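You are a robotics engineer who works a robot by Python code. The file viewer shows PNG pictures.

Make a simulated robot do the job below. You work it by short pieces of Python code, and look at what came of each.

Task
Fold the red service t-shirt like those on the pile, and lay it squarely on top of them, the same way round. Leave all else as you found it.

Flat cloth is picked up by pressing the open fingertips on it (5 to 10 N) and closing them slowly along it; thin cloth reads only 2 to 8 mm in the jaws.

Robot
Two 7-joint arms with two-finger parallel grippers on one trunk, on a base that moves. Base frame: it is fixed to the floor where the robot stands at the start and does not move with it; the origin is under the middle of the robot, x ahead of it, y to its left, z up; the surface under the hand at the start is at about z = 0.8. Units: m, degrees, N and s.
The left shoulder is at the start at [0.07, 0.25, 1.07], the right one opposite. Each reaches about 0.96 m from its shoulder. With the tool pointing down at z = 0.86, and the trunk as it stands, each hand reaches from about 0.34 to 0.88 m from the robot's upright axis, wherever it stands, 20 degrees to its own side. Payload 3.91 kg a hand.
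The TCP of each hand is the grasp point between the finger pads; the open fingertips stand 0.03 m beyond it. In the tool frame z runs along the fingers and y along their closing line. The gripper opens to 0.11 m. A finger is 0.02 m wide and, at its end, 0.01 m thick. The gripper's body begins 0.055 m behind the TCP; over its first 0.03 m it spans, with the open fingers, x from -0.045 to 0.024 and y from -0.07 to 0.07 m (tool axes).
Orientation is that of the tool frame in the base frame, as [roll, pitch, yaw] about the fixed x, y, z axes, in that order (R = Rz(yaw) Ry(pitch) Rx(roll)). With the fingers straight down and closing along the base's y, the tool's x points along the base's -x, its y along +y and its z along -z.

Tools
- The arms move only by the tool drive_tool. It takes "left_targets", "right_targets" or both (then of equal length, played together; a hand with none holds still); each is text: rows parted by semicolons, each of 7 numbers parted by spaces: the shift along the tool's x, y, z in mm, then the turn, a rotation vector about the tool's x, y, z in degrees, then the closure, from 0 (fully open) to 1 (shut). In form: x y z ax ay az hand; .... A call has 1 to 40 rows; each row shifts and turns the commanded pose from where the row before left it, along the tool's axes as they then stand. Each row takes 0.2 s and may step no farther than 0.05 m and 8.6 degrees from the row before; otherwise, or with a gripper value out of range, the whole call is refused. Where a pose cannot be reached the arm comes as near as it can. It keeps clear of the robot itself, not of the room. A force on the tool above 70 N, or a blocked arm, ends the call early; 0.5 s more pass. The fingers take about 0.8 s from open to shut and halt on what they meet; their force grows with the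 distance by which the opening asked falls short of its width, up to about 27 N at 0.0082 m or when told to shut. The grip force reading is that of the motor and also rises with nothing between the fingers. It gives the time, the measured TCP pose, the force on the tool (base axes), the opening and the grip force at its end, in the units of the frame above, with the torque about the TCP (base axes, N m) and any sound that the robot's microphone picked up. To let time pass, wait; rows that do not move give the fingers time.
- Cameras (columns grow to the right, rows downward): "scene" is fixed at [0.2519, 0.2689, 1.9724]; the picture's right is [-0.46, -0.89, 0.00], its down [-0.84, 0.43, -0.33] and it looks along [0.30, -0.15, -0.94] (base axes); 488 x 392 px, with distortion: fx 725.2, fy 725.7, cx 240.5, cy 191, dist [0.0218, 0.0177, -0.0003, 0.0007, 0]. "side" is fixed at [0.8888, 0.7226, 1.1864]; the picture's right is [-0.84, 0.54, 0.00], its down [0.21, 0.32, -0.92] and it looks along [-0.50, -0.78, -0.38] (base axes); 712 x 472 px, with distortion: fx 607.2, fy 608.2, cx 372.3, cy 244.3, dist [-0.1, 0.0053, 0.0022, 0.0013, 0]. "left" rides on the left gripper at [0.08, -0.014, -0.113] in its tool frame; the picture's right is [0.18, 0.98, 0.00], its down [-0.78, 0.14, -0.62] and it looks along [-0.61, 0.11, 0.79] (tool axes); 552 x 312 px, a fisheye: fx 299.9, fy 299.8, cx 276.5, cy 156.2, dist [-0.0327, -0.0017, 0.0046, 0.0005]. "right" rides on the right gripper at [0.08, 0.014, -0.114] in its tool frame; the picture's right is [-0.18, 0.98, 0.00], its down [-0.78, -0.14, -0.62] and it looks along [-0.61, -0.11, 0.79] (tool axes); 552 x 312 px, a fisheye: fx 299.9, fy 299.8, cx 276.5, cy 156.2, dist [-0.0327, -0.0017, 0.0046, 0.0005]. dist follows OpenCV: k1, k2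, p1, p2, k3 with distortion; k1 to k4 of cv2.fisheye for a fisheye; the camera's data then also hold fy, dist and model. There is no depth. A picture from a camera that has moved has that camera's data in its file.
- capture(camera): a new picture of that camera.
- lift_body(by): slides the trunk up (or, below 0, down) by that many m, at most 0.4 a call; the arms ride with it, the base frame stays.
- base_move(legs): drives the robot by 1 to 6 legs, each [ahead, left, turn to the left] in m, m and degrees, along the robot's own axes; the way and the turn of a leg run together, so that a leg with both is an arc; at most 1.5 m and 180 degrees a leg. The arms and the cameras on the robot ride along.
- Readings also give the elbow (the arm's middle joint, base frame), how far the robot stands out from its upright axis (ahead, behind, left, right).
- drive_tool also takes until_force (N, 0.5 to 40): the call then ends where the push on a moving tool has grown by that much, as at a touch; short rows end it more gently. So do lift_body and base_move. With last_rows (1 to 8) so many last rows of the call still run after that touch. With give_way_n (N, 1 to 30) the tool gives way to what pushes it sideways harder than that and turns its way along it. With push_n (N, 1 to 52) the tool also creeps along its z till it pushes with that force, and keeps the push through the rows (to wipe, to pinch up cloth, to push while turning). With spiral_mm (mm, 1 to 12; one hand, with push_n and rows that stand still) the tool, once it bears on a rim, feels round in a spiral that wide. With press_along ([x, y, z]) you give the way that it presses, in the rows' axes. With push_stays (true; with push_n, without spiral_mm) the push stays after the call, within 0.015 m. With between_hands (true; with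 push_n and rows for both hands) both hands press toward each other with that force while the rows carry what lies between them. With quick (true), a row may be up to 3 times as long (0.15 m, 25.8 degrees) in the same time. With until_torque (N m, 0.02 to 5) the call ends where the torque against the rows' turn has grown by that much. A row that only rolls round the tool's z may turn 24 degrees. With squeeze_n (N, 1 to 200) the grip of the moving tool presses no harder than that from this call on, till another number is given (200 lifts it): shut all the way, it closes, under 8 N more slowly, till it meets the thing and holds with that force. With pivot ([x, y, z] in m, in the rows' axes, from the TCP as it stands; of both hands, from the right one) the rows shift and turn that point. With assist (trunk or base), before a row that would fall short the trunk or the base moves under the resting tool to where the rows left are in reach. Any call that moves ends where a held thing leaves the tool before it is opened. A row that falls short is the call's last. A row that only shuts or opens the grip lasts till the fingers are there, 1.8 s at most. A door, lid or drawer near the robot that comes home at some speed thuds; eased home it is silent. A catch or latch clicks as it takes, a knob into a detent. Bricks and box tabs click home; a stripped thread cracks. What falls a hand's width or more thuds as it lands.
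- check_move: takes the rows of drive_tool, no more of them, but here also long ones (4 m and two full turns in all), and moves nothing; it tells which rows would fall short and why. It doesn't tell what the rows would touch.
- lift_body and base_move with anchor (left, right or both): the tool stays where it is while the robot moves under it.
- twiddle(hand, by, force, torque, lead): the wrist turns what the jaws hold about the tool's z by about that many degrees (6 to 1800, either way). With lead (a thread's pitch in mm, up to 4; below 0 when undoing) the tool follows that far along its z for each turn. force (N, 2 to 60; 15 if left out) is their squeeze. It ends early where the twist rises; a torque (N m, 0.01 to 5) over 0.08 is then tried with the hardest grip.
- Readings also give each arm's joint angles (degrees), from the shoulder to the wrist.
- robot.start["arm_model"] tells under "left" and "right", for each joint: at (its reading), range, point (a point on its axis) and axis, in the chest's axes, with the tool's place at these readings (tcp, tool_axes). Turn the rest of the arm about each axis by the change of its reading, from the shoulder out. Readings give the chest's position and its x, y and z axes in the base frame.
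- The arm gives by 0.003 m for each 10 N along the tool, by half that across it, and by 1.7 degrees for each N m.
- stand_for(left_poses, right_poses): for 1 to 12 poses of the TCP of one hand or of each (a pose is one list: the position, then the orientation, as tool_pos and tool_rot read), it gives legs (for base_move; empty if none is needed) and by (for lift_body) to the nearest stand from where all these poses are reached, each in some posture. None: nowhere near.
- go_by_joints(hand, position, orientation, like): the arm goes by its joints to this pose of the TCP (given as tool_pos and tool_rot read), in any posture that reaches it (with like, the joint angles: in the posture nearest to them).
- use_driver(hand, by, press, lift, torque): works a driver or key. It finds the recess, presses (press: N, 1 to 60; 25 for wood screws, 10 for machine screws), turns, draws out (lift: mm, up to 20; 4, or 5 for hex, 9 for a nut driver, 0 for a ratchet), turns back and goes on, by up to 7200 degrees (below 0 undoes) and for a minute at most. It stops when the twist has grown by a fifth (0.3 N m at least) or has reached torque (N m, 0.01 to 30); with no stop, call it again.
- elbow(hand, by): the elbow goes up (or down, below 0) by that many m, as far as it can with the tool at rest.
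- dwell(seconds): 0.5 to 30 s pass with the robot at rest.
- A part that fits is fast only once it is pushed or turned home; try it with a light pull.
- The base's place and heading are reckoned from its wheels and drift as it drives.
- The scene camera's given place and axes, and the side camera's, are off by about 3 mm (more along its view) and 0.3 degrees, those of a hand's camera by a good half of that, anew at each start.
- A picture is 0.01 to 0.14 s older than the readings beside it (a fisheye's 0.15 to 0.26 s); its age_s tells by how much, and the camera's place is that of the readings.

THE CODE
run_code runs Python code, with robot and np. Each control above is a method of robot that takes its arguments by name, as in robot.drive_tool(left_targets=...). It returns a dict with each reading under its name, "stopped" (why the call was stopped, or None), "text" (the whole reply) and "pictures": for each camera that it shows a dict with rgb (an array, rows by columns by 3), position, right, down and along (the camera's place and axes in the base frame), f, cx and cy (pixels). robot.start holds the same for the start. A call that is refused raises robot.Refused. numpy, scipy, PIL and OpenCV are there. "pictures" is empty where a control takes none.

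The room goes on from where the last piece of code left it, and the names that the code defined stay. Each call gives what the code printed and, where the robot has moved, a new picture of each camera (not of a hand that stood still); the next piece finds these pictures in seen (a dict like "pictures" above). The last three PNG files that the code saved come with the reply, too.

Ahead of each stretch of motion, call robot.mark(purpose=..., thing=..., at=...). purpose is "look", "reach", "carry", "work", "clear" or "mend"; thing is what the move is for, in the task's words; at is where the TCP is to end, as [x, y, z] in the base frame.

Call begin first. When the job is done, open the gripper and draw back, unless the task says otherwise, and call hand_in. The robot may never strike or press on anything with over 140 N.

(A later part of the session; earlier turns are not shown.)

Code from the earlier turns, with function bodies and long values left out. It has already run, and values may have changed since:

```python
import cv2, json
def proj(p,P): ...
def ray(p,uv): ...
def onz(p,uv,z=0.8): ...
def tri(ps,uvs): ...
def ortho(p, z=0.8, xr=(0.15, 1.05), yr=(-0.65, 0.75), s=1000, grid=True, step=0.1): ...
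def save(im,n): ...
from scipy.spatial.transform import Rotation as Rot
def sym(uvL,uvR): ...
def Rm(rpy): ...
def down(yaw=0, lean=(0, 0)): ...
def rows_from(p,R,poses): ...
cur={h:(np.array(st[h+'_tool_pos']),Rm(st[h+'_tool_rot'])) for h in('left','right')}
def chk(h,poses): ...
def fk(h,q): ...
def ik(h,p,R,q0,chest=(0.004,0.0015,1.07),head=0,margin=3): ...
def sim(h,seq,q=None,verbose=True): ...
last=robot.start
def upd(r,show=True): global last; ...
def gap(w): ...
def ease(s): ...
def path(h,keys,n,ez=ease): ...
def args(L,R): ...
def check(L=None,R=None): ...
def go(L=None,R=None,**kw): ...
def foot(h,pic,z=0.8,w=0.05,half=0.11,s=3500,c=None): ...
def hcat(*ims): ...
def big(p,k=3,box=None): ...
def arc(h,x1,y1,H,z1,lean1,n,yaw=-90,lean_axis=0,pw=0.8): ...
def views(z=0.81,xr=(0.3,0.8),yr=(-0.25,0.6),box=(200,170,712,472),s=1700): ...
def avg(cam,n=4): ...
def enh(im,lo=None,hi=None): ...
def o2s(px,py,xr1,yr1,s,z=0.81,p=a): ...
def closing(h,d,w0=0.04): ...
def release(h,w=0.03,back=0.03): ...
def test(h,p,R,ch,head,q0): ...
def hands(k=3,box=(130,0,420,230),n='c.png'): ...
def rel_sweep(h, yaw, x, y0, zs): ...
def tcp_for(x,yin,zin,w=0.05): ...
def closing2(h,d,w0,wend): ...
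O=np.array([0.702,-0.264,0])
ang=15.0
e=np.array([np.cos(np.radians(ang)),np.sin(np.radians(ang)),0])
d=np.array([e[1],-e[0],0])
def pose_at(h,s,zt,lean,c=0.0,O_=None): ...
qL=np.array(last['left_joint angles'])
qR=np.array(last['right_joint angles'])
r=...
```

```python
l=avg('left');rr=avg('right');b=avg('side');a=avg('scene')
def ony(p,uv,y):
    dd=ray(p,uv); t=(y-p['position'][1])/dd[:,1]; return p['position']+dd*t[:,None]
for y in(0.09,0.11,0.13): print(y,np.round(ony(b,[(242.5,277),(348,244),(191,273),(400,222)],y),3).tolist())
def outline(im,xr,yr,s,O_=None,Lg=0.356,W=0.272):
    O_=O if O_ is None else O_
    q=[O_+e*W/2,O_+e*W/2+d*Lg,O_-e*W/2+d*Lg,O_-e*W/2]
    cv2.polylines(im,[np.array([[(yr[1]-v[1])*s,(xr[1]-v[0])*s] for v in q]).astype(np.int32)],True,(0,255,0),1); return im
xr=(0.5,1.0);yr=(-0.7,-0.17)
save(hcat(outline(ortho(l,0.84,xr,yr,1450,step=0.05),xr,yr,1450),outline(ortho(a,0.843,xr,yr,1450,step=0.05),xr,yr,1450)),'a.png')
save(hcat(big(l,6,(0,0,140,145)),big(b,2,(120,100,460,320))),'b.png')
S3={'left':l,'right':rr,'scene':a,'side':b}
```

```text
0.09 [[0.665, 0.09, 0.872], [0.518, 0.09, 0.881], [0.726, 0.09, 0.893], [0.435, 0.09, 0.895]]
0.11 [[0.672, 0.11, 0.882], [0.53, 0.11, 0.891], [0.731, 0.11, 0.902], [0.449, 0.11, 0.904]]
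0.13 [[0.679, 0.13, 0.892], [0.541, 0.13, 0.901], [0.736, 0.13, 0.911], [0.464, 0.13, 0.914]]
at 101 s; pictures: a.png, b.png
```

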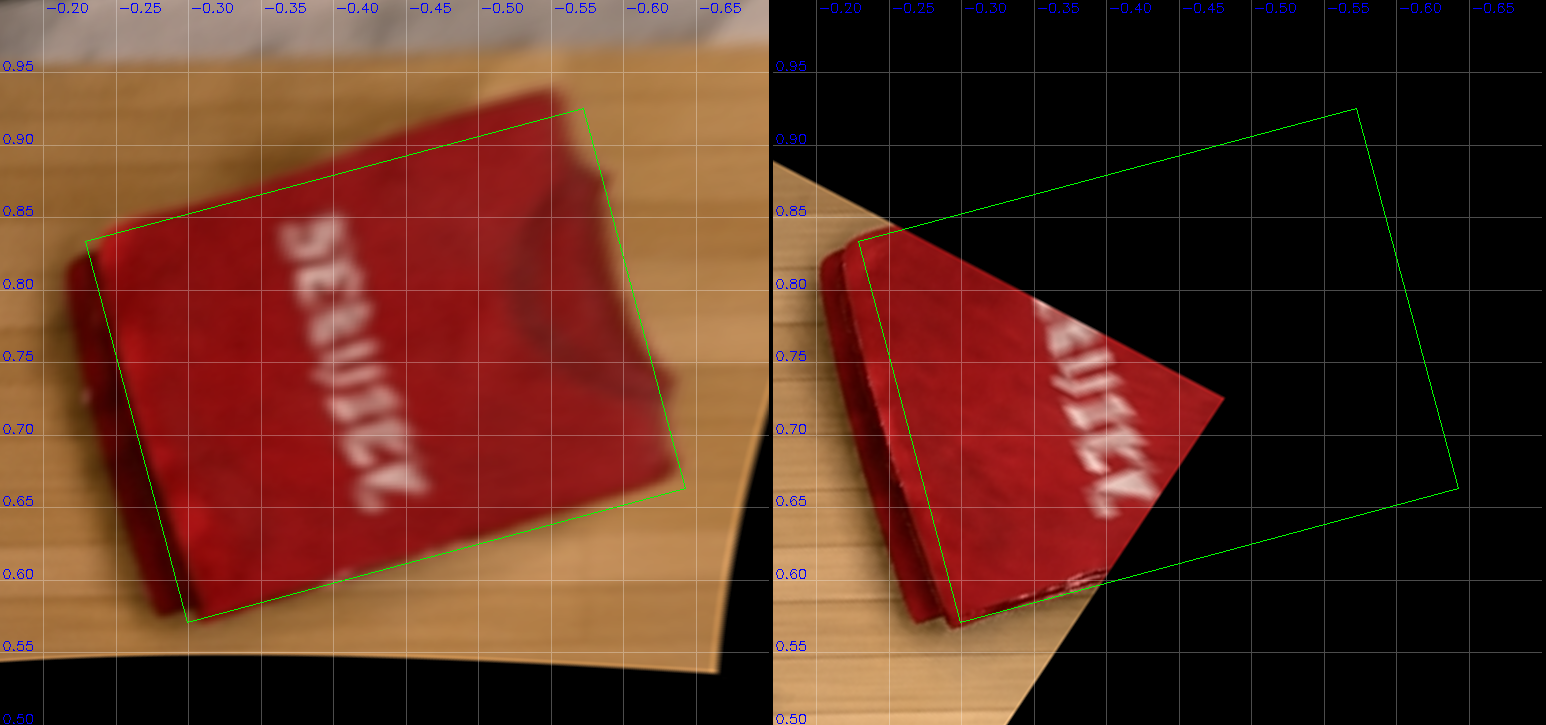

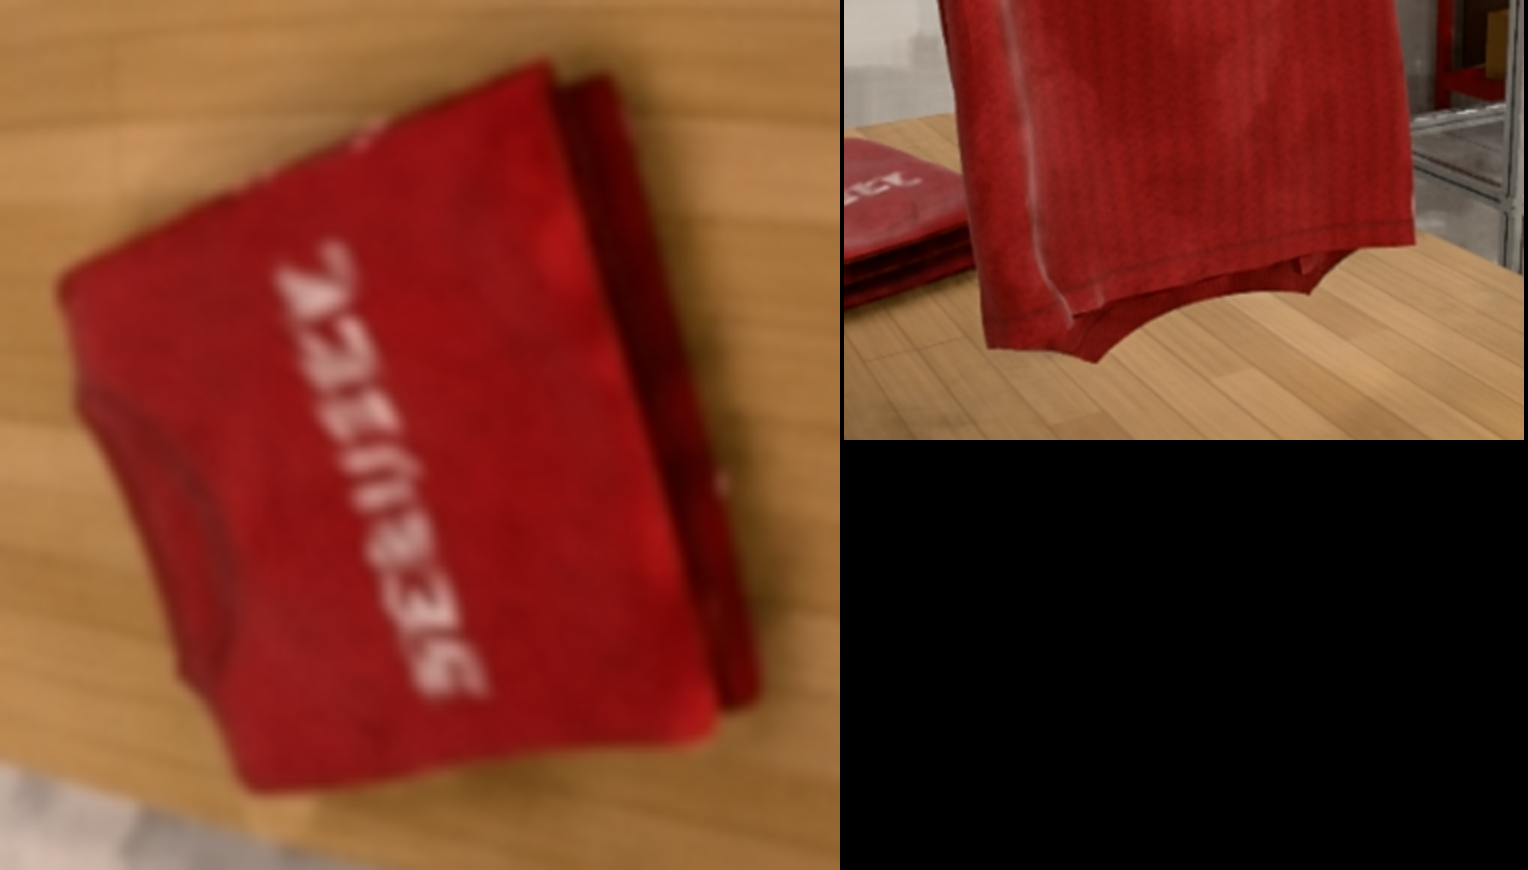

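```python
r=upd(robot.base_move(legs=[[0.008,-0.33,0]])); print(r['robot x, y, heading'])
l=avg('left');rr=avg('right')
ang=16.3; e=np.array([np.cos(np.radians(ang)),np.sin(np.radians(ang)),0]); d=np.array([e[1],-e[0],0])
xr=(0.5,1.0);yr=(-0.7,-0.17)
save(hcat(outline(ortho(l,0.842,xr,yr,1450,step=0.05),xr,yr,1450),outline(ortho(rr,0.842,xr,yr,1450,step=0.05),xr,yr,1450)),'a.png')
S4={'left':l,'right':rr,'side':avg('side'),'scene':avg('scene')}
```

```text
stopped: None t 104.1
  left [0.532, -0.2163, 1.2497] [-175.2, -0.3, -177.5] F [0.2, 0.2, -1.1] w 0.0076 g 22.3 q [97.9, 37.2, -68.7, 133.0, 112.1, -99.5, 101.5]
  right [0.7162, -0.1993, 1.2472] [175.0, -0.2, 2.2] F [0.0, 0.0, -0.1] w 0.0084 g 11.2 q [105.2, -1.1, -86.6, 78.1, -77.1, 100.7, 78.9]
[0.1743, -0.328, 1.0]
at 106 s; pictures: scene, right, left, side, a.png
```

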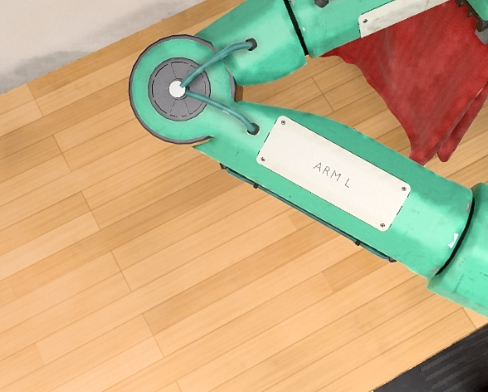

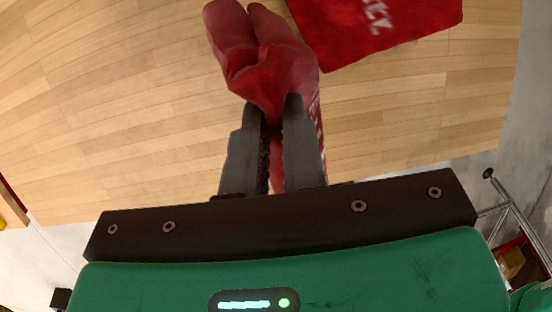

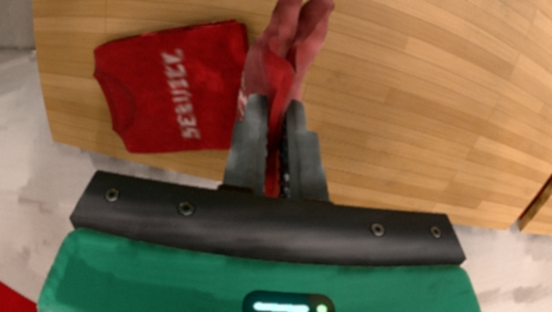

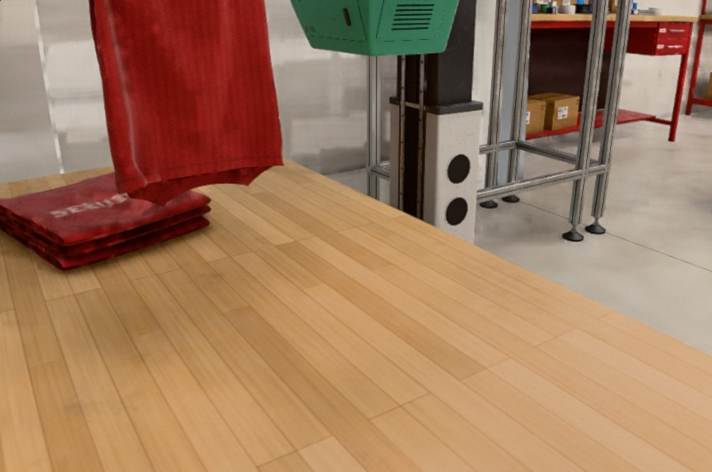

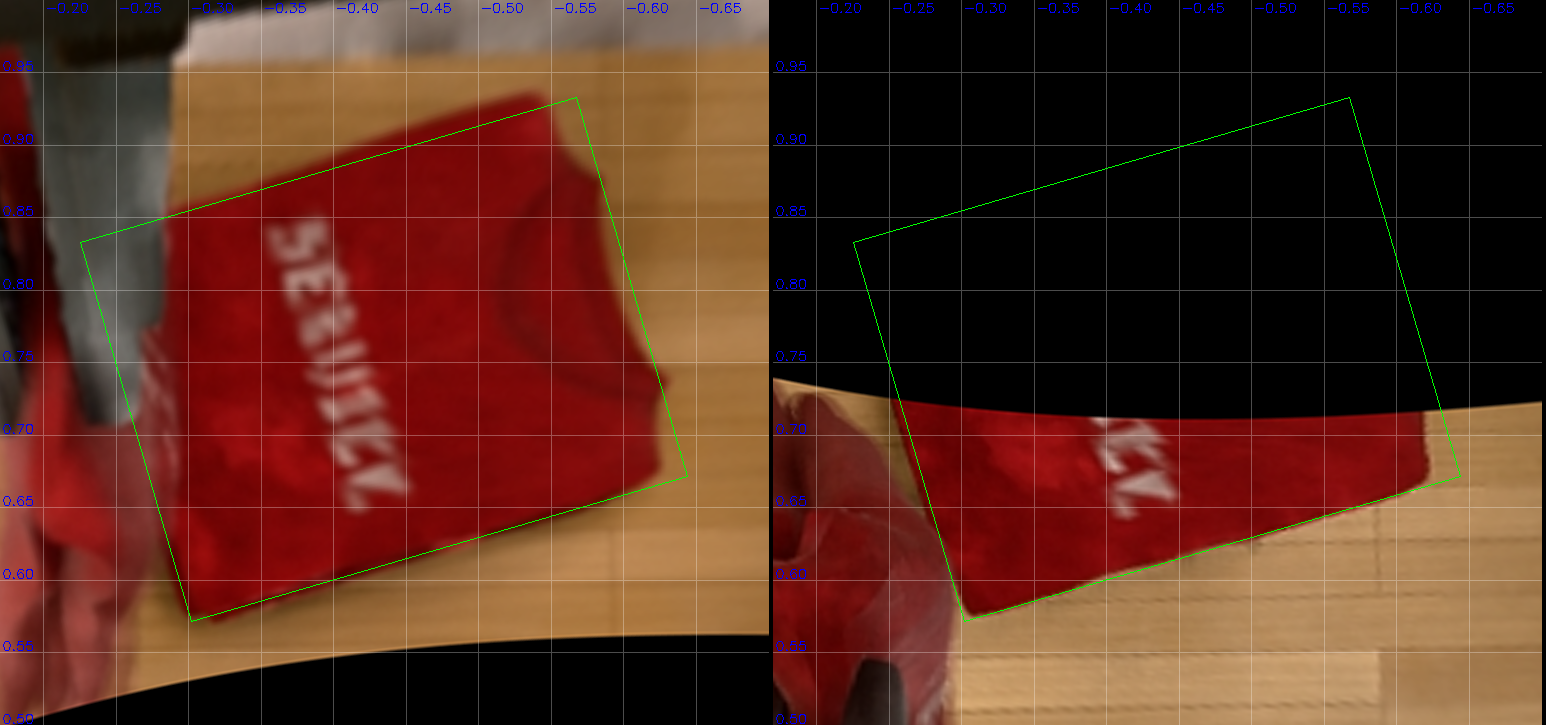

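```python
O=np.array([0.702,-0.264,0])+e*0.003
def keys(h,lst): return [(u,*pose_at(h,s,zt,ln),1) for u,s,zt,ln in lst]
def lay(h,lst,n,ez=ease): return path(h,keys(h,lst),n,ez)
A=[(1,0.398,1.212,24)]
L=lay('left',A,20,lambda s:0.5-0.5*np.cos(np.pi*s));R=lay('right',A,20,lambda s:0.5-0.5*np.cos(np.pi*s))
B=[(0.10,0.393,1.175,24),(0.18,0.368,1.15,24),(0.32,0.30,1.11,25),(0.53,0.20,1.04,27),(0.78,0.095,0.945,32),(0.91,0.052,0.897,35),(1,0.033,0.872,36)]
full={h:X+[(*pose_at(h,s,zt,ln),1) for u,s,zt,ln in B] for h,X in(('left',L),('right',R))}
check(full['left'],full['right'])
print([round(float(np.linalg.norm(x[0]-y[0])),4) for x,y in zip(L,R)])
```

```text
check: left hand would fall short: row 18, 19, 20 (row 18: the arm would meet the other arm; short by 0.011 m and 1.0 degrees; another posture of the arm reaches the last pose; with assist the robot looks for a place from which the rows are in reach)
right hand would fall short: row 21 (row 21: the arm would meet the other arm; short by 0.026 m and 0.0 degrees; another posture of the arm reaches the last pose; with assist the robot looks for a place from which the rows are in reach)
[0.185, 0.185, 0.185, 0.185, 0.185, 0.185, 0.1851, 0.1853, 0.1854, 0.1856, 0.1859, 0.1862, 0.1865, 0.1868, 0.1871, 0.1874, 0.1877, 0.1878, 0.188, 0.188]
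at 106 s; pictures: scene, side
```

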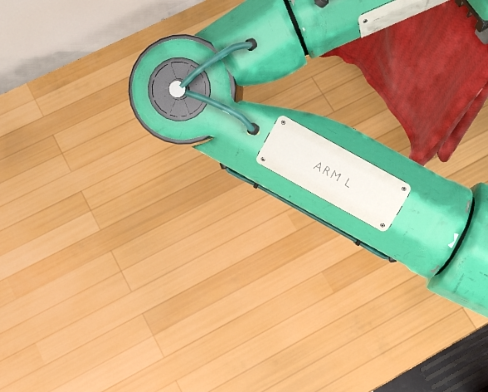

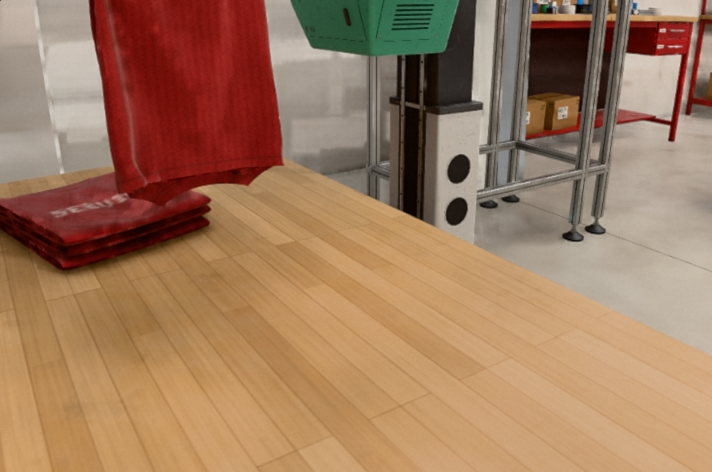

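```python
cosz=lambda s:0.5-0.5*np.cos(np.pi*s)
def plan(lL,lR,s0=0.398,n=14):
    out={}
    for h,l0 in(('left',lL),('right',lR)):
        X=lay(h,[(1,s0,1.212,l0)],n,cosz)
        Bh=[(u,s+(s0-0.398)*max(0,1-u/0.53),zt,l0+(36-l0)*max(0,(u-0.18)/0.82)) for u,s,zt,ln in B]
        out[h]=(X,Bh)
    return out
for lL,lR in[(24,10),(32,10),(32,0),(40,10),(40,0),(24,0),(40,20)]:
    P=plan(lL,lR)
    print(lL,lR,end=' ')
    check(*[P[h][0]+[(*pose_at(h,s,zt,ln),1) for u,s,zt,ln in P[h][1]] for h in('left','right')])
```

```text
24 10 check: every row is in reach
32 10 check: every row is in reach
32 0 check: every row is in reach
40 10 check: every row is in reach
40 0 check: every row is in reach
24 0 check: every row is in reach
40 20 check: every row is in reach
at 106 s; pictures: scene, side
```

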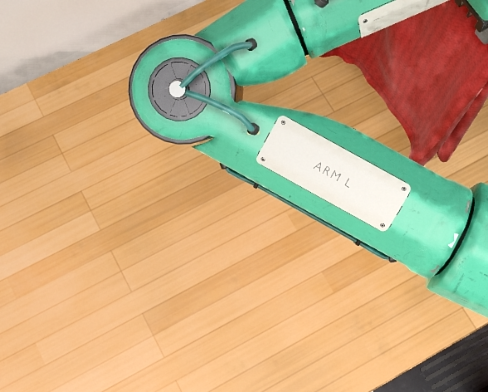

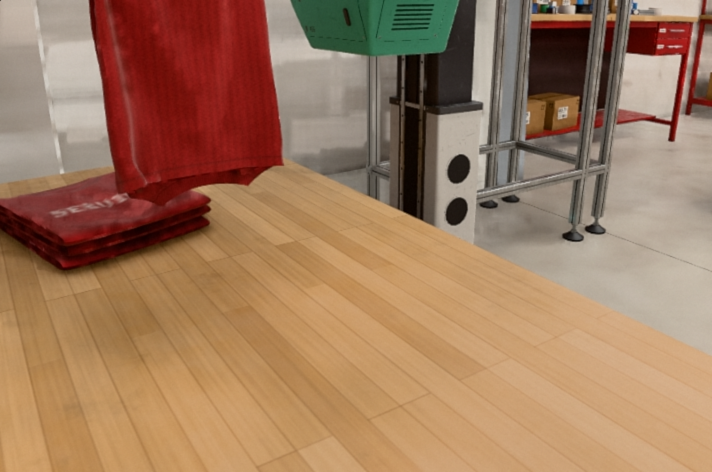

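```python
P=plan(26,7,n=18)
if check(*[P[h][0]+[(*pose_at(h,s,zt,ln),1) for u,s,zt,ln in P[h][1]] for h in('left','right')]):
    r=go(P['left'][0],P['right'][0])
b=avg('side',2)
save(big(b,5,(0,0,260,290)),'b.png')
```

```text
check: every row is in reach
stopped: None t 111.0
  left [0.7222, -0.6602, 1.2386] [-154.0, 0.0, -163.6] F [0.3, 0.2, -0.8] w 0.0076 g 21.7 q [96.0, -19.5, -77.0, 61.2, 86.4, -76.4, 96.8]
  right [0.9057, -0.6173, 1.2419] [173.0, 0.0, 16.2] F [0.0, 0.4, -0.2] w 0.0084 g 11.1 q [102.8, 34.8, -90.4, 68.4, -89.7, 102.3, 17.5]
at 112 s; pictures: scene, right, left, side, b.png
```

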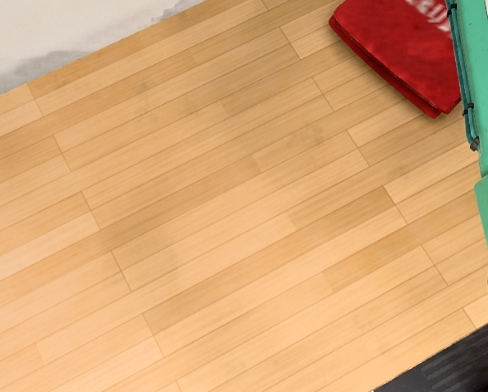

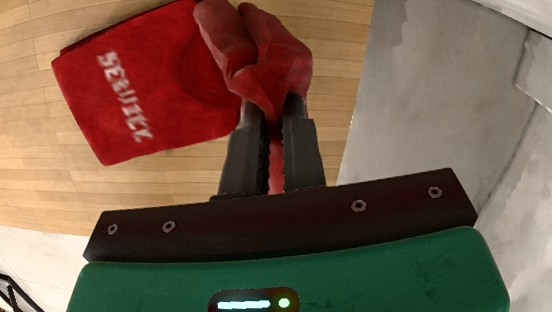

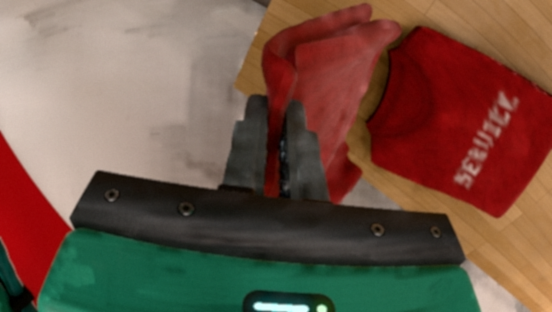

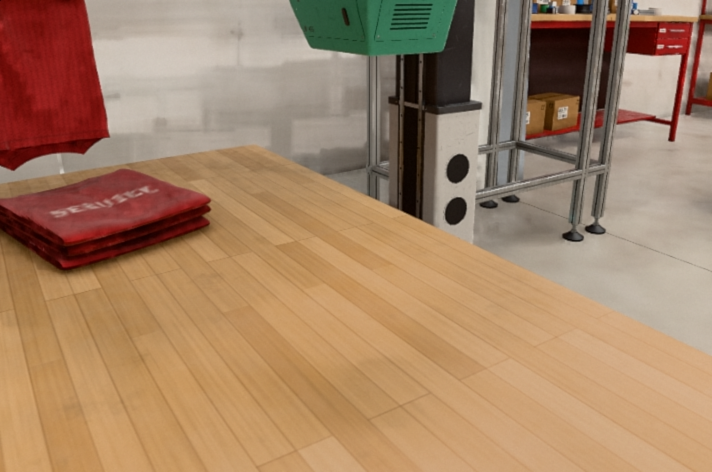

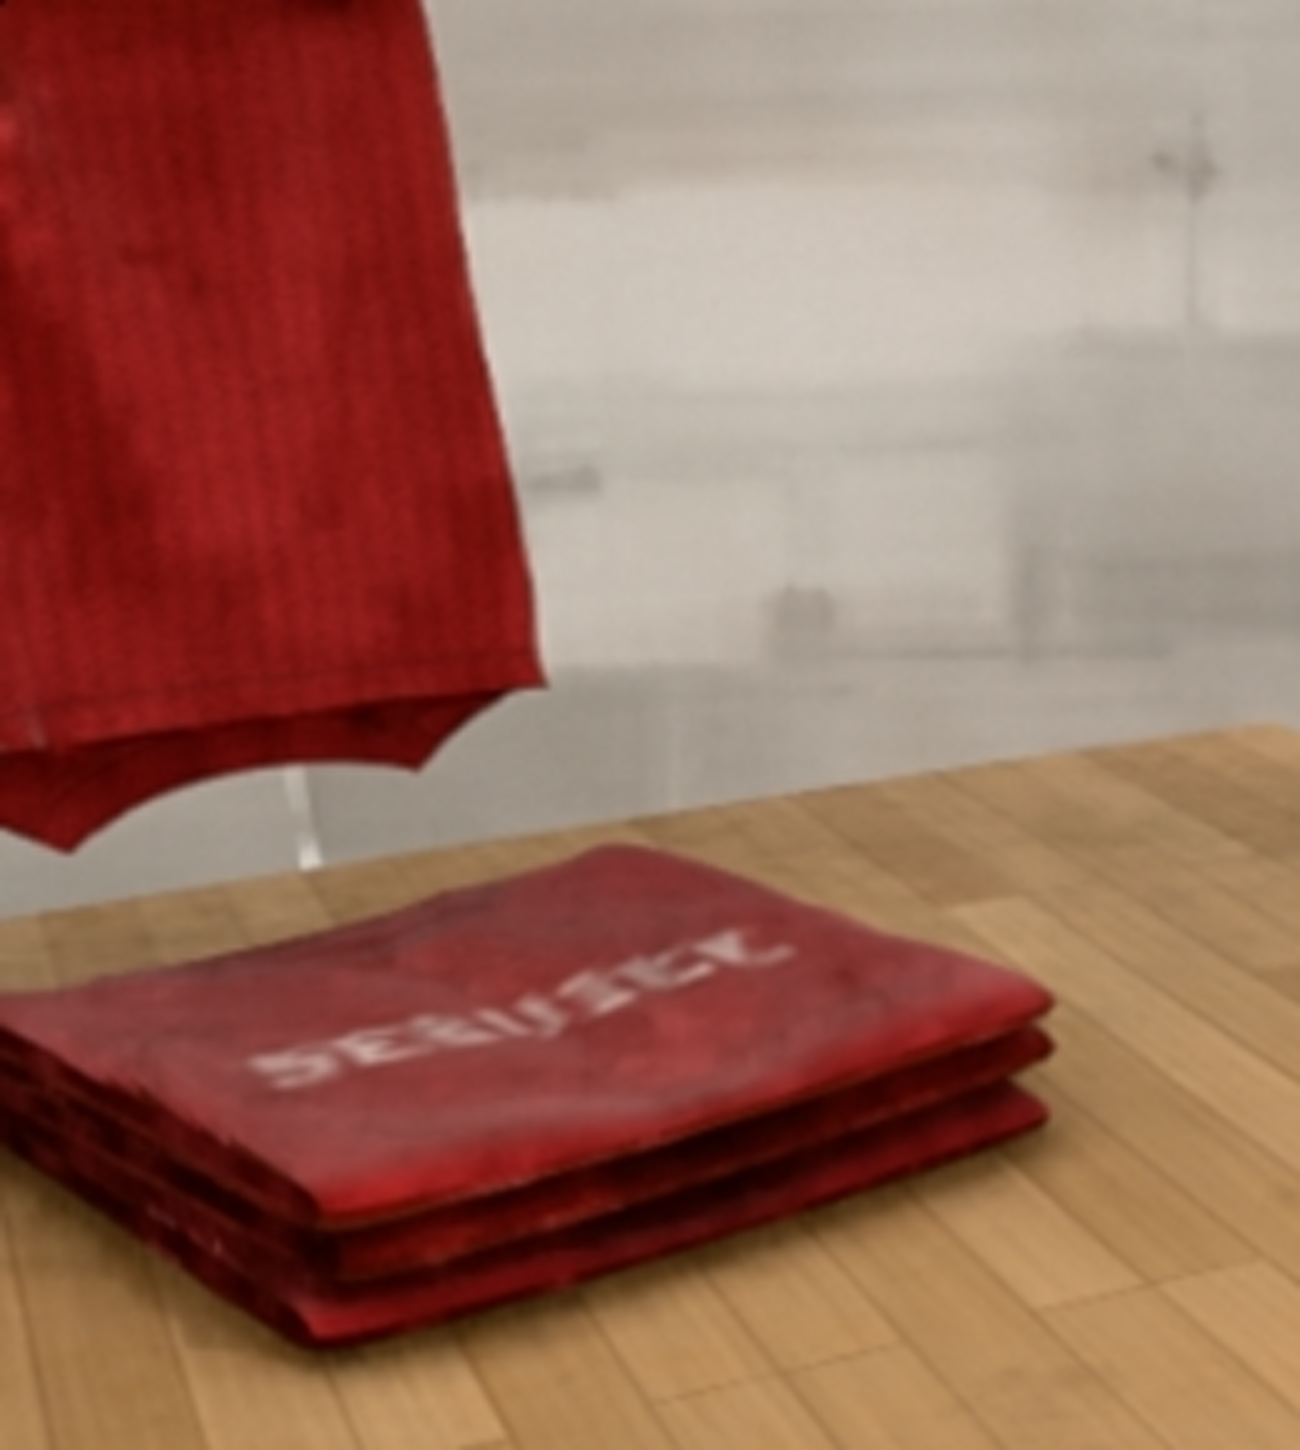

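```python
def ons(p,uv,s):
    dd=ray(p,uv); t=((O+d*s-p['position'])@d)/(dd@d); X=p['position']+dd*t[:,None]
    return [(round(float((x-O)@e),4),round(float(x[2]),4)) for x in X]
print('pile tips',ons(b,[(20,195),(90,178)],0.356),'pile near shoulder',ons(b,[(124,168.7)],0.333))
for s in(0.38,0.40,0.42): print(s,'hanging tips',ons(b,[(13.3,170.5),(83.3,154)],s),'hem near corner',ons(b,[(109.3,137)],s-0.025))
l=avg('left',2);rr=avg('right',2)
xr=(0.5,1.0);yr=(-0.75,-0.17)
save(hcat(outline(ortho(l,0.842,xr,yr,1300,step=0.05),xr,yr,1300),outline(ortho(rr,0.842,xr,yr,1300,step=0.05),xr,yr,1300)),'a.png')
print('hem near corner tri',[(round(float((X-O)@d),3),round(float((X-O)@e),3),round(float(X[2]),3)) for X in [tri([b,l],[(109.3,137),(399,25)])[0]]])
```

```text
pile tips [(0.0739, 0.8324), (-0.0742, 0.8324)] pile near shoulder [(-0.1429, 0.8415)]
0.38 hanging tips [(0.0696, 0.8774), (-0.0784, 0.8802)] hem near corner [(-0.1307, 0.9107)]
0.4 hanging tips [(0.0635, 0.8726), (-0.0868, 0.8754)] hem near corner [(-0.14, 0.9063)]
0.42 hanging tips [(0.0575, 0.8678), (-0.0951, 0.8706)] hem near corner [(-0.1493, 0.9019)]
hem near corner tri [(0.359, -0.131, 0.91)]
at 112 s; pictures: a.png
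```

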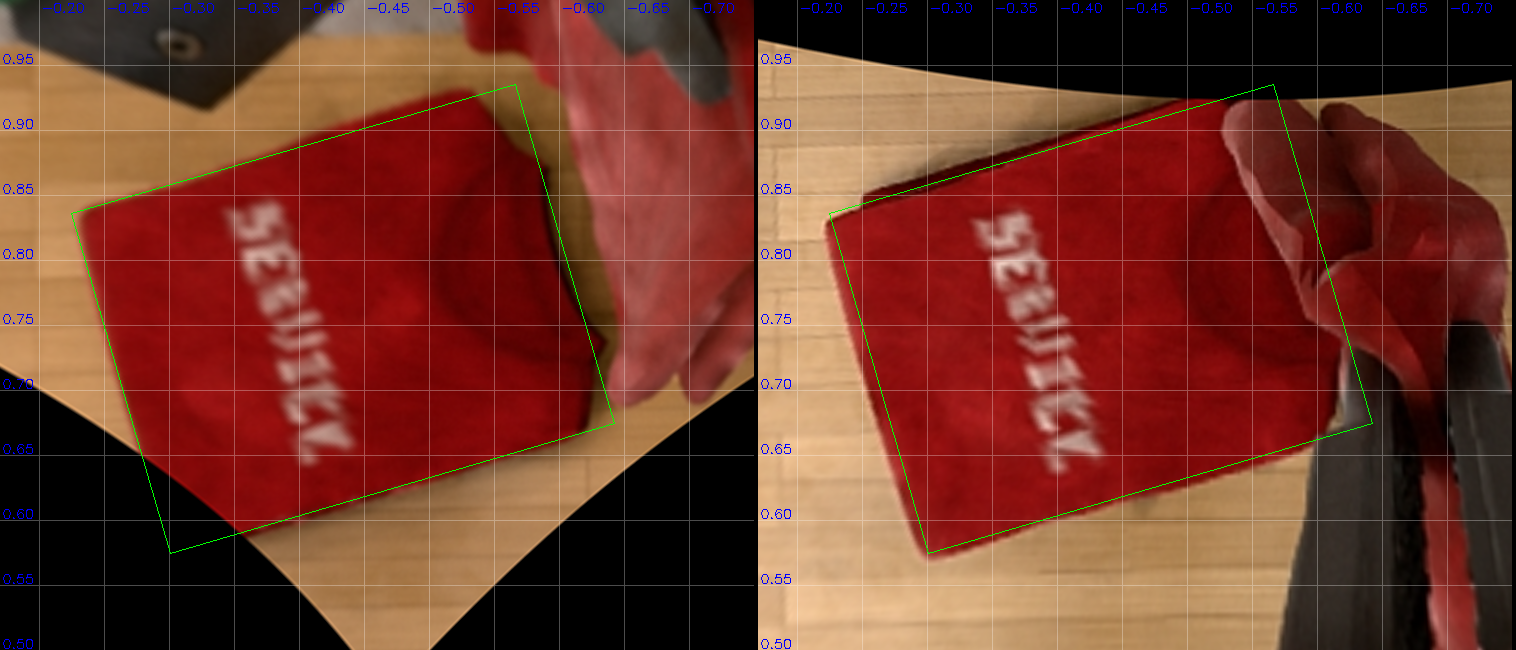

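```python
B=[(0.08,0.396,1.178),(0.155,0.386,1.149),(0.23,0.35,1.128),(0.36,0.285,1.098),(0.55,0.195,1.04),(0.80,0.095,0.945),(0.92,0.054,0.898),(1,0.036,0.876)]
X={}
for h,l0 in(('left',26),('right',7)):
    X[h]=lay(h,[(u,s,zt,l0+(36-l0)*max(0,(u-0.18)/0.82)) for u,s,zt in B],30)
if check(X['left'],X['right']): r=go(X['left'],X['right'])
b=avg('side',2);a=avg('scene',2);l=avg('left',2);rr=avg('right',2)
save(big(b,5,(0,90,260,290)),'b.png')
xr=(0.5,1.0);yr=(-0.7,-0.17)
save(hcat(outline(ortho(l,0.862,xr,yr,1400,step=0.05),xr,yr,1400),outline(ortho(rr,0.862,xr,yr,1400,step=0.05),xr,yr,1400)),'a.png')
```

```text
check: every row is in reach
stopped: None t 119.1
  left [0.6204, -0.3042, 0.902] [-144.2, 0.3, -163.9] F [0.6, -1.0, 1.2] w 0.0076 g 22.0 q [63.3, 38.2, -98.8, 118.1, 50.1, -43.7, 104.3]
  right [0.799, -0.2544, 0.9007] [144.2, 0.1, 16.5] F [-0.3, 0.5, 1.1] w 0.0082 g 10.5 q [77.1, -13.5, -111.5, 52.3, -110.2, 96.9, 55.3]
at 119 s; pictures: scene, right, left, side, b.png, a.png
```

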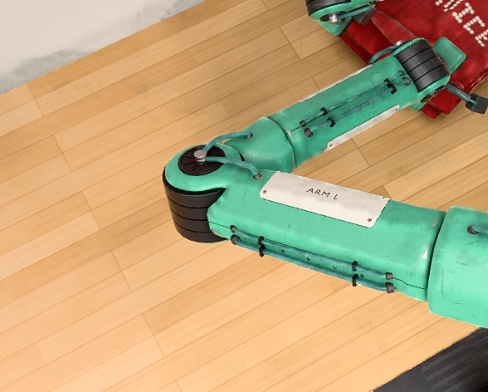

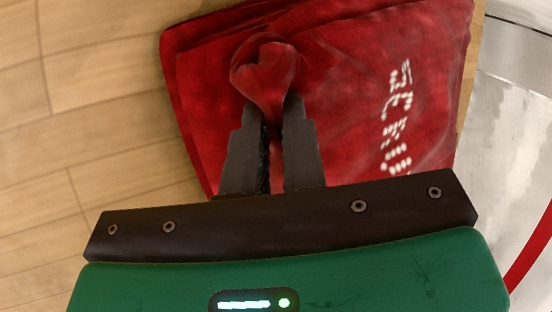

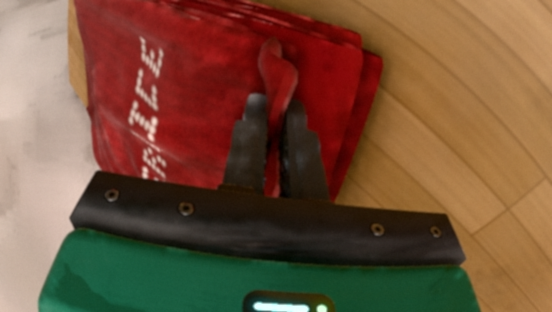

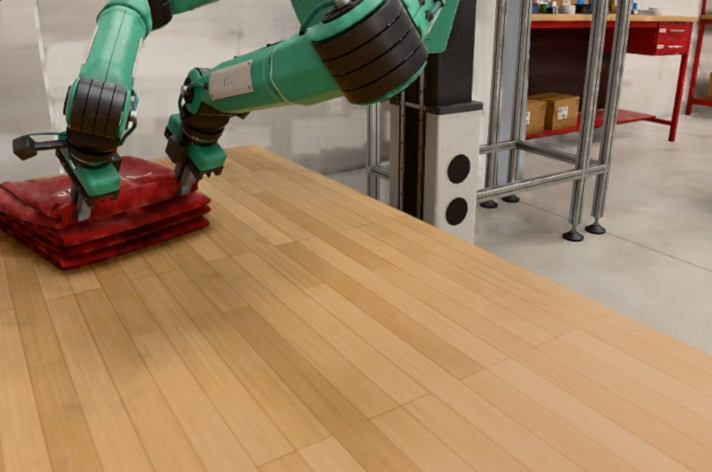

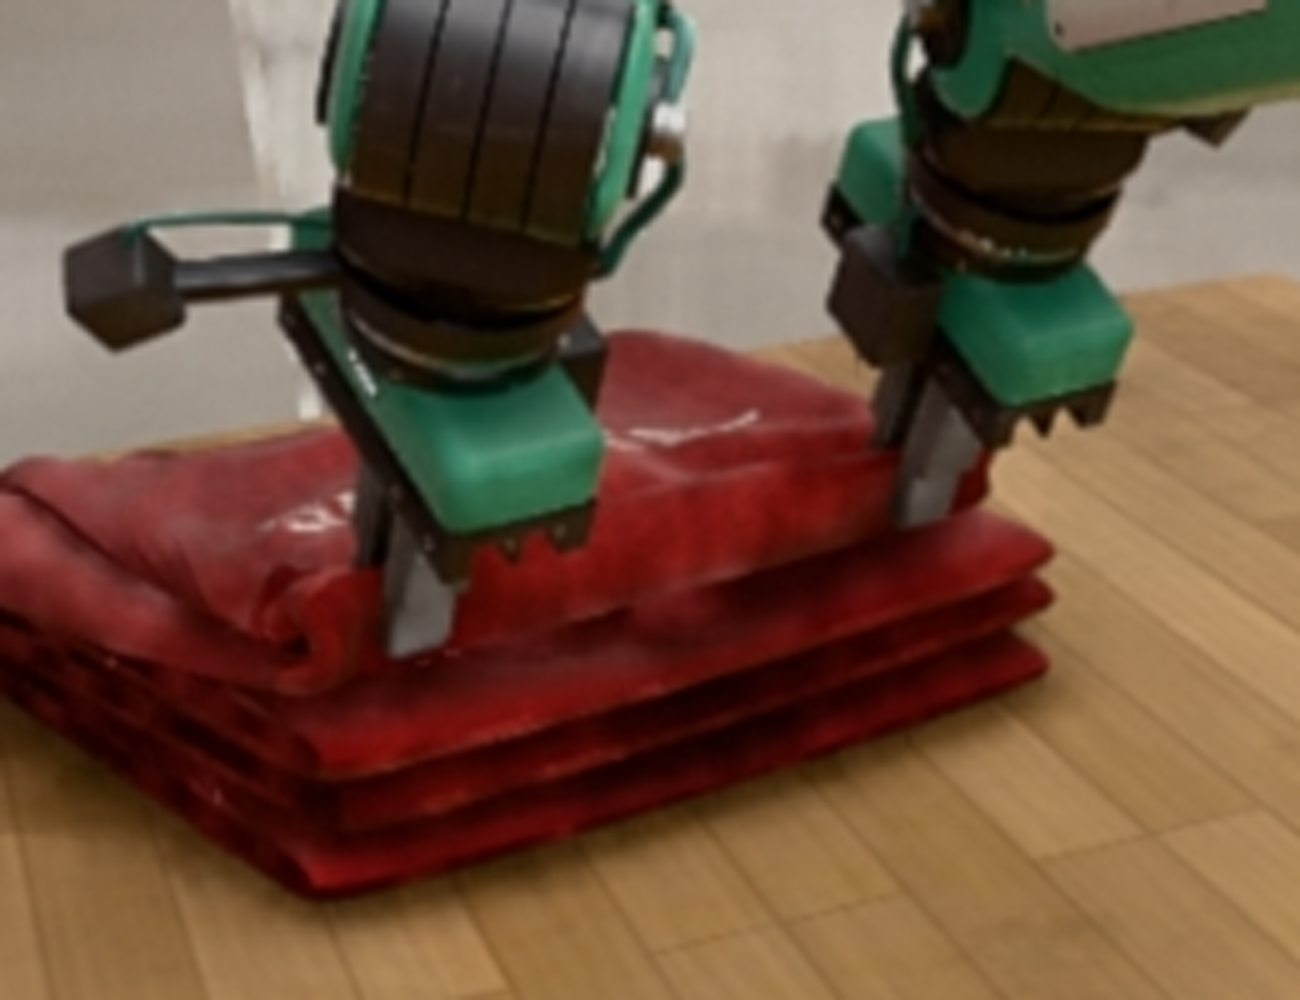

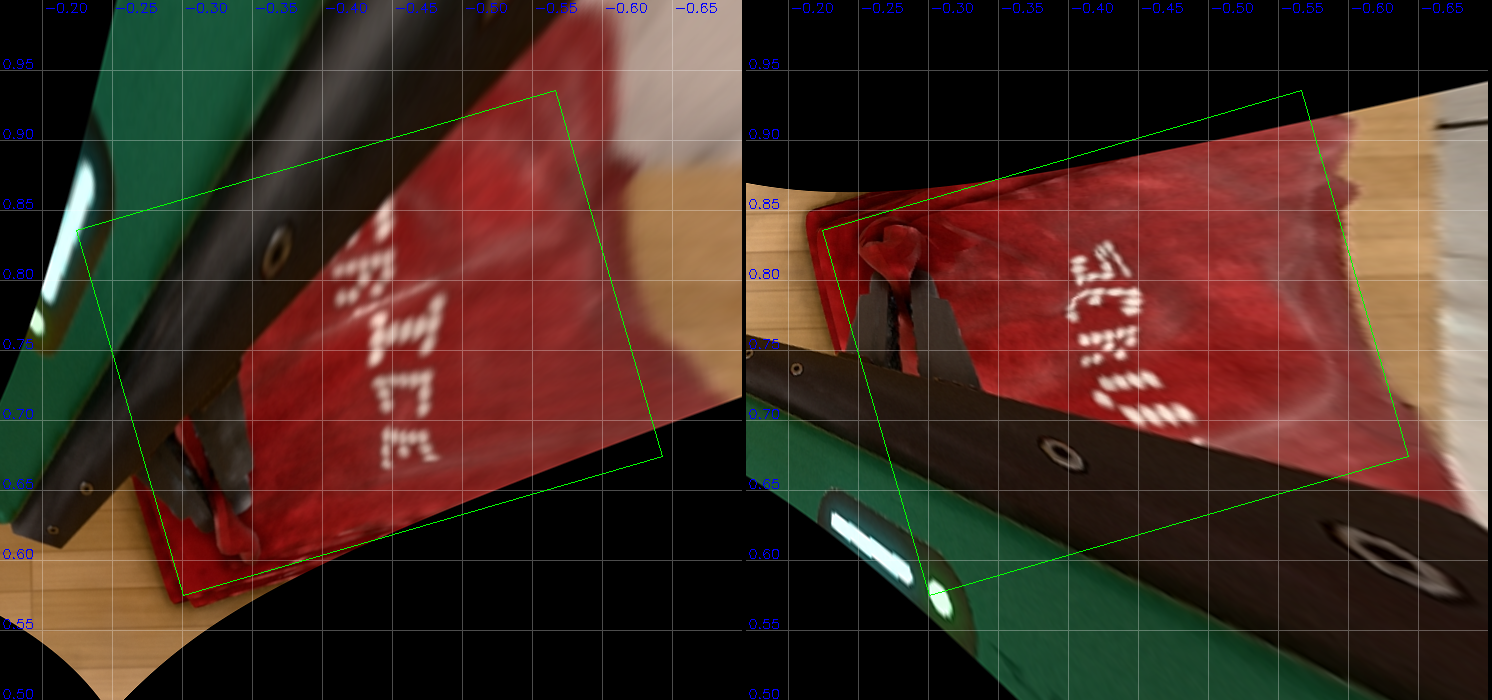

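```python
save(big(rr,4,(140,0,500,215)),'a.png'); save(big(l,4,(50,0,400,215)),'b.png')
save(hcat(big(a,6,(320,0,488,130)),enh(big(b,4,(0,140,220,280)))),'d.png')
```

```text
at 119 s; pictures: a.png, b.png, d.png
```

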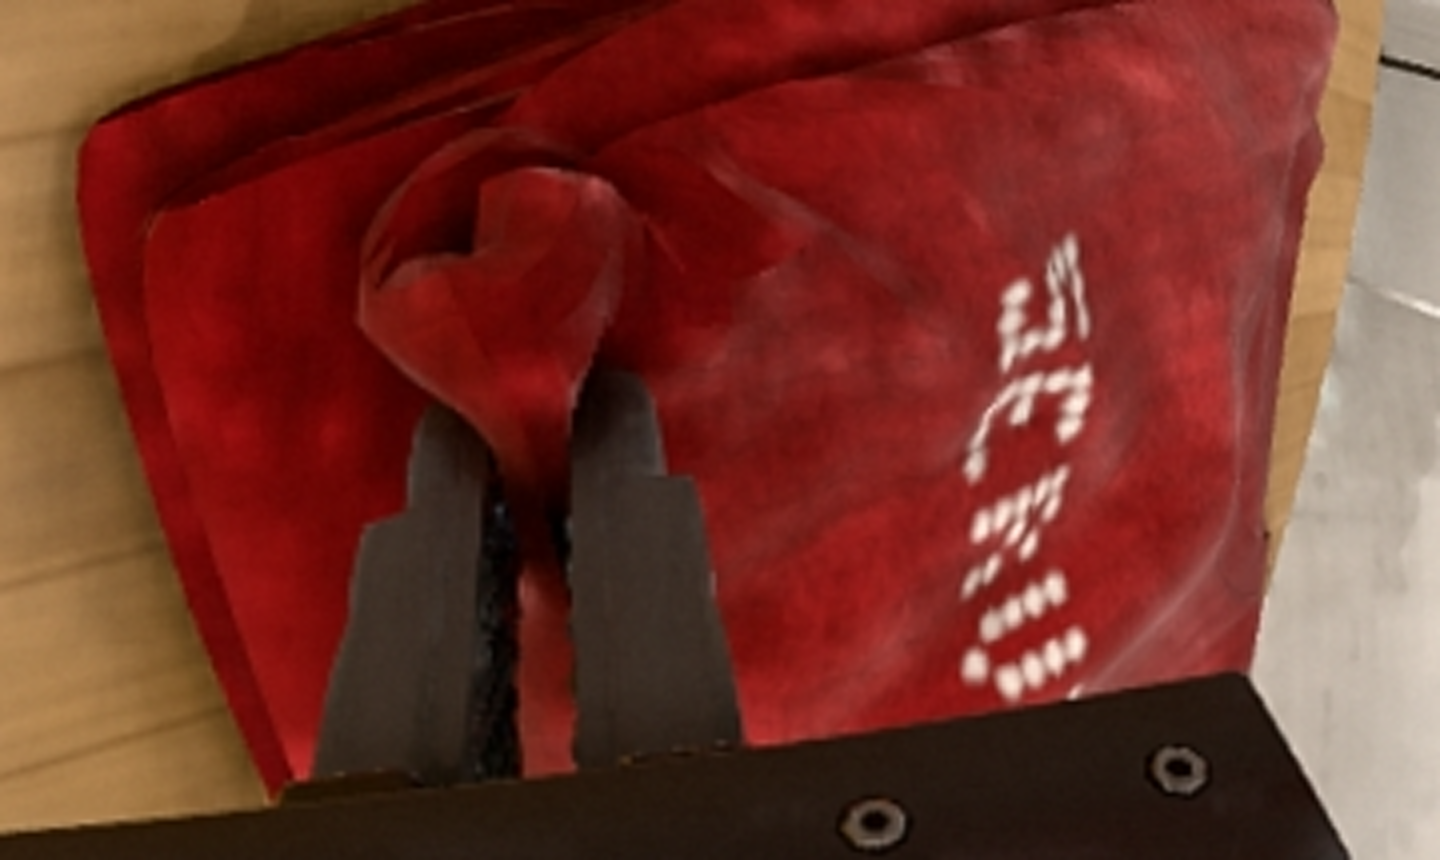

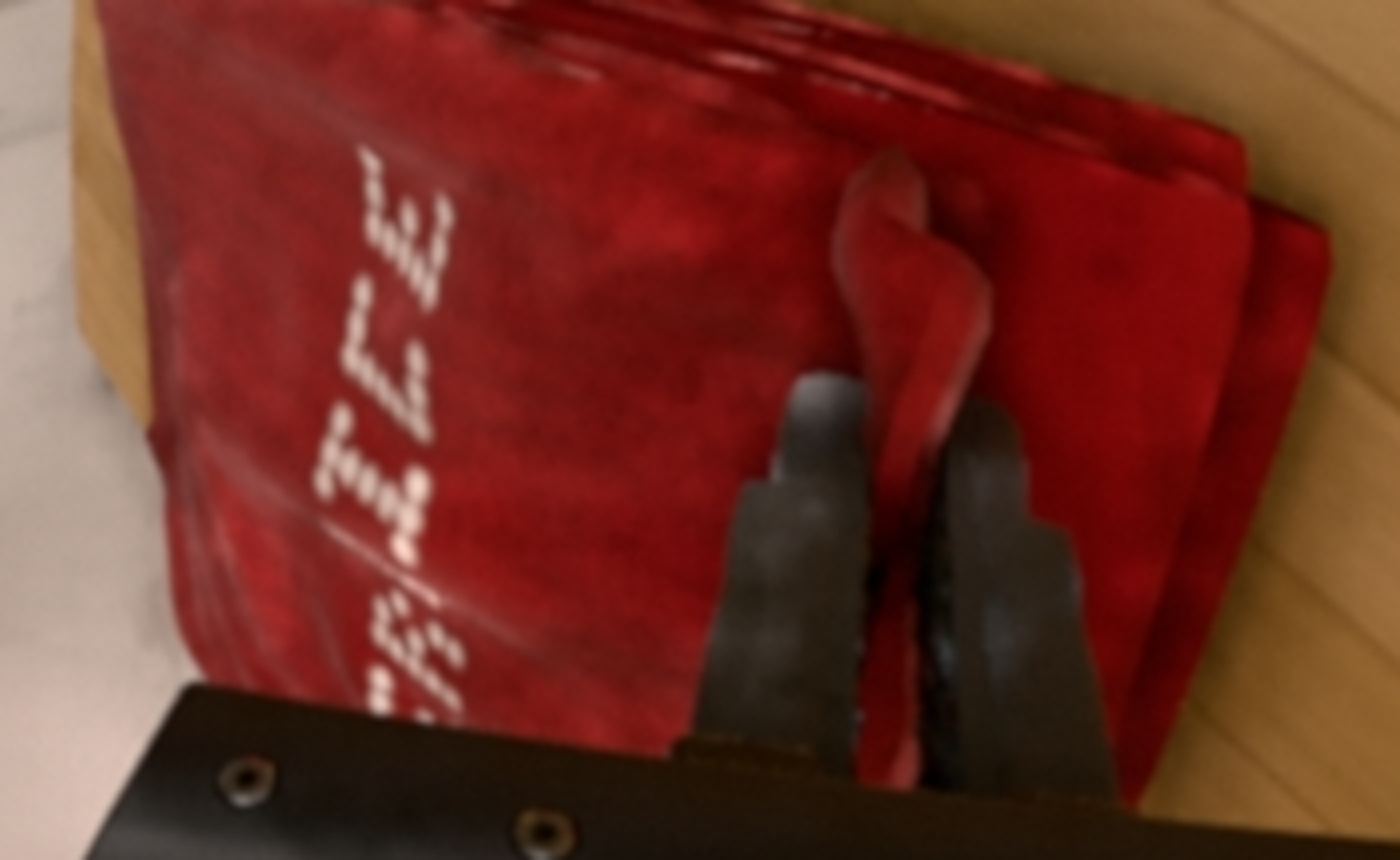

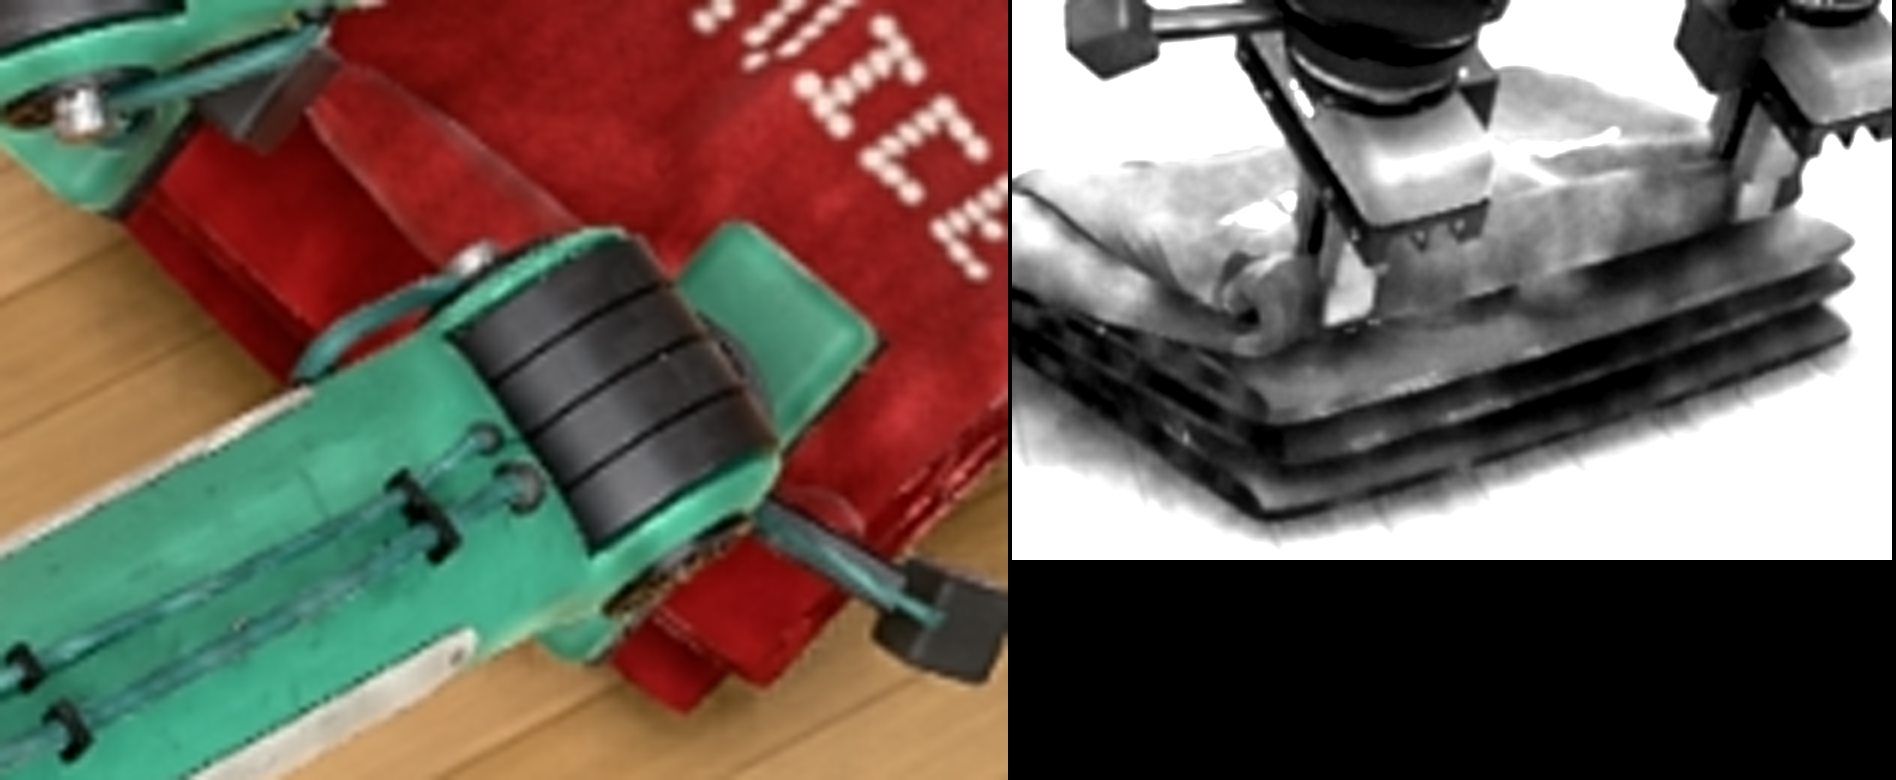

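```python
def se(X): return (round(float((X-O)@d),3),round(float((X-O)@e),3),round(float(X[2]),3))
X,err=tri([rr,l],[(140+1322/4-.4,155/4-.4),(50+150/4-.4,432/4-.4)]); print('far collar tip',se(X),err)
X,err=tri([a,l],[(320+865/6-.4,95/6-.4),(50+370/4-.4,480/4-.4)]); print('letter I',se(X),err)
X,err=tri([a,l],[(320+922/6-.4,152/6-.4),(50+390/4-.4,360/4-.4)]); print('letter C',se(X),err)
print('pile S,E',se(np.array([0.8296,-0.3742,0.847])),se(np.array([0.653,-0.4272,0.8456])))
for z in(0.85,0.86,0.87): print(z,'R near tip?',se(onz(rr,[(140+1268/4,535/4)],z)[0]),'R far shoulder',se(onz(rr,[(140+1335/4,15/4)],z)[0]),'L far shoulder',se(onz(l,[(50+178/4,625/4)],z)[0]))
```

```text
far collar tip (0.376, 0.056, 0.864) [0.0027748333615507125, 0.002774833361550892]
letter I (0.122, -0.051, 0.904) [0.006488975706310494, 0.006488975706310828]
letter C (0.122, -0.073, 0.899) [0.006144415018975177, 0.006144415018975191]
pile S,E (0.142, 0.089, 0.847) (0.143, -0.096, 0.846)
0.85 R near tip? (0.406, -0.128, 0.85) R far shoulder (0.419, 0.1, 0.85) L far shoulder (0.445, 0.203, 0.85)
0.86 R near tip? (0.376, -0.109, 0.86) R far shoulder (0.389, 0.105, 0.86) L far shoulder (0.413, 0.178, 0.86)
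0.87 R near tip? (0.347, -0.089, 0.87) R far shoulder (0.359, 0.11, 0.87) L far shoulder (0.381, 0.154, 0.87)
at 119 s; pictures: none, as the robot has not moved
```

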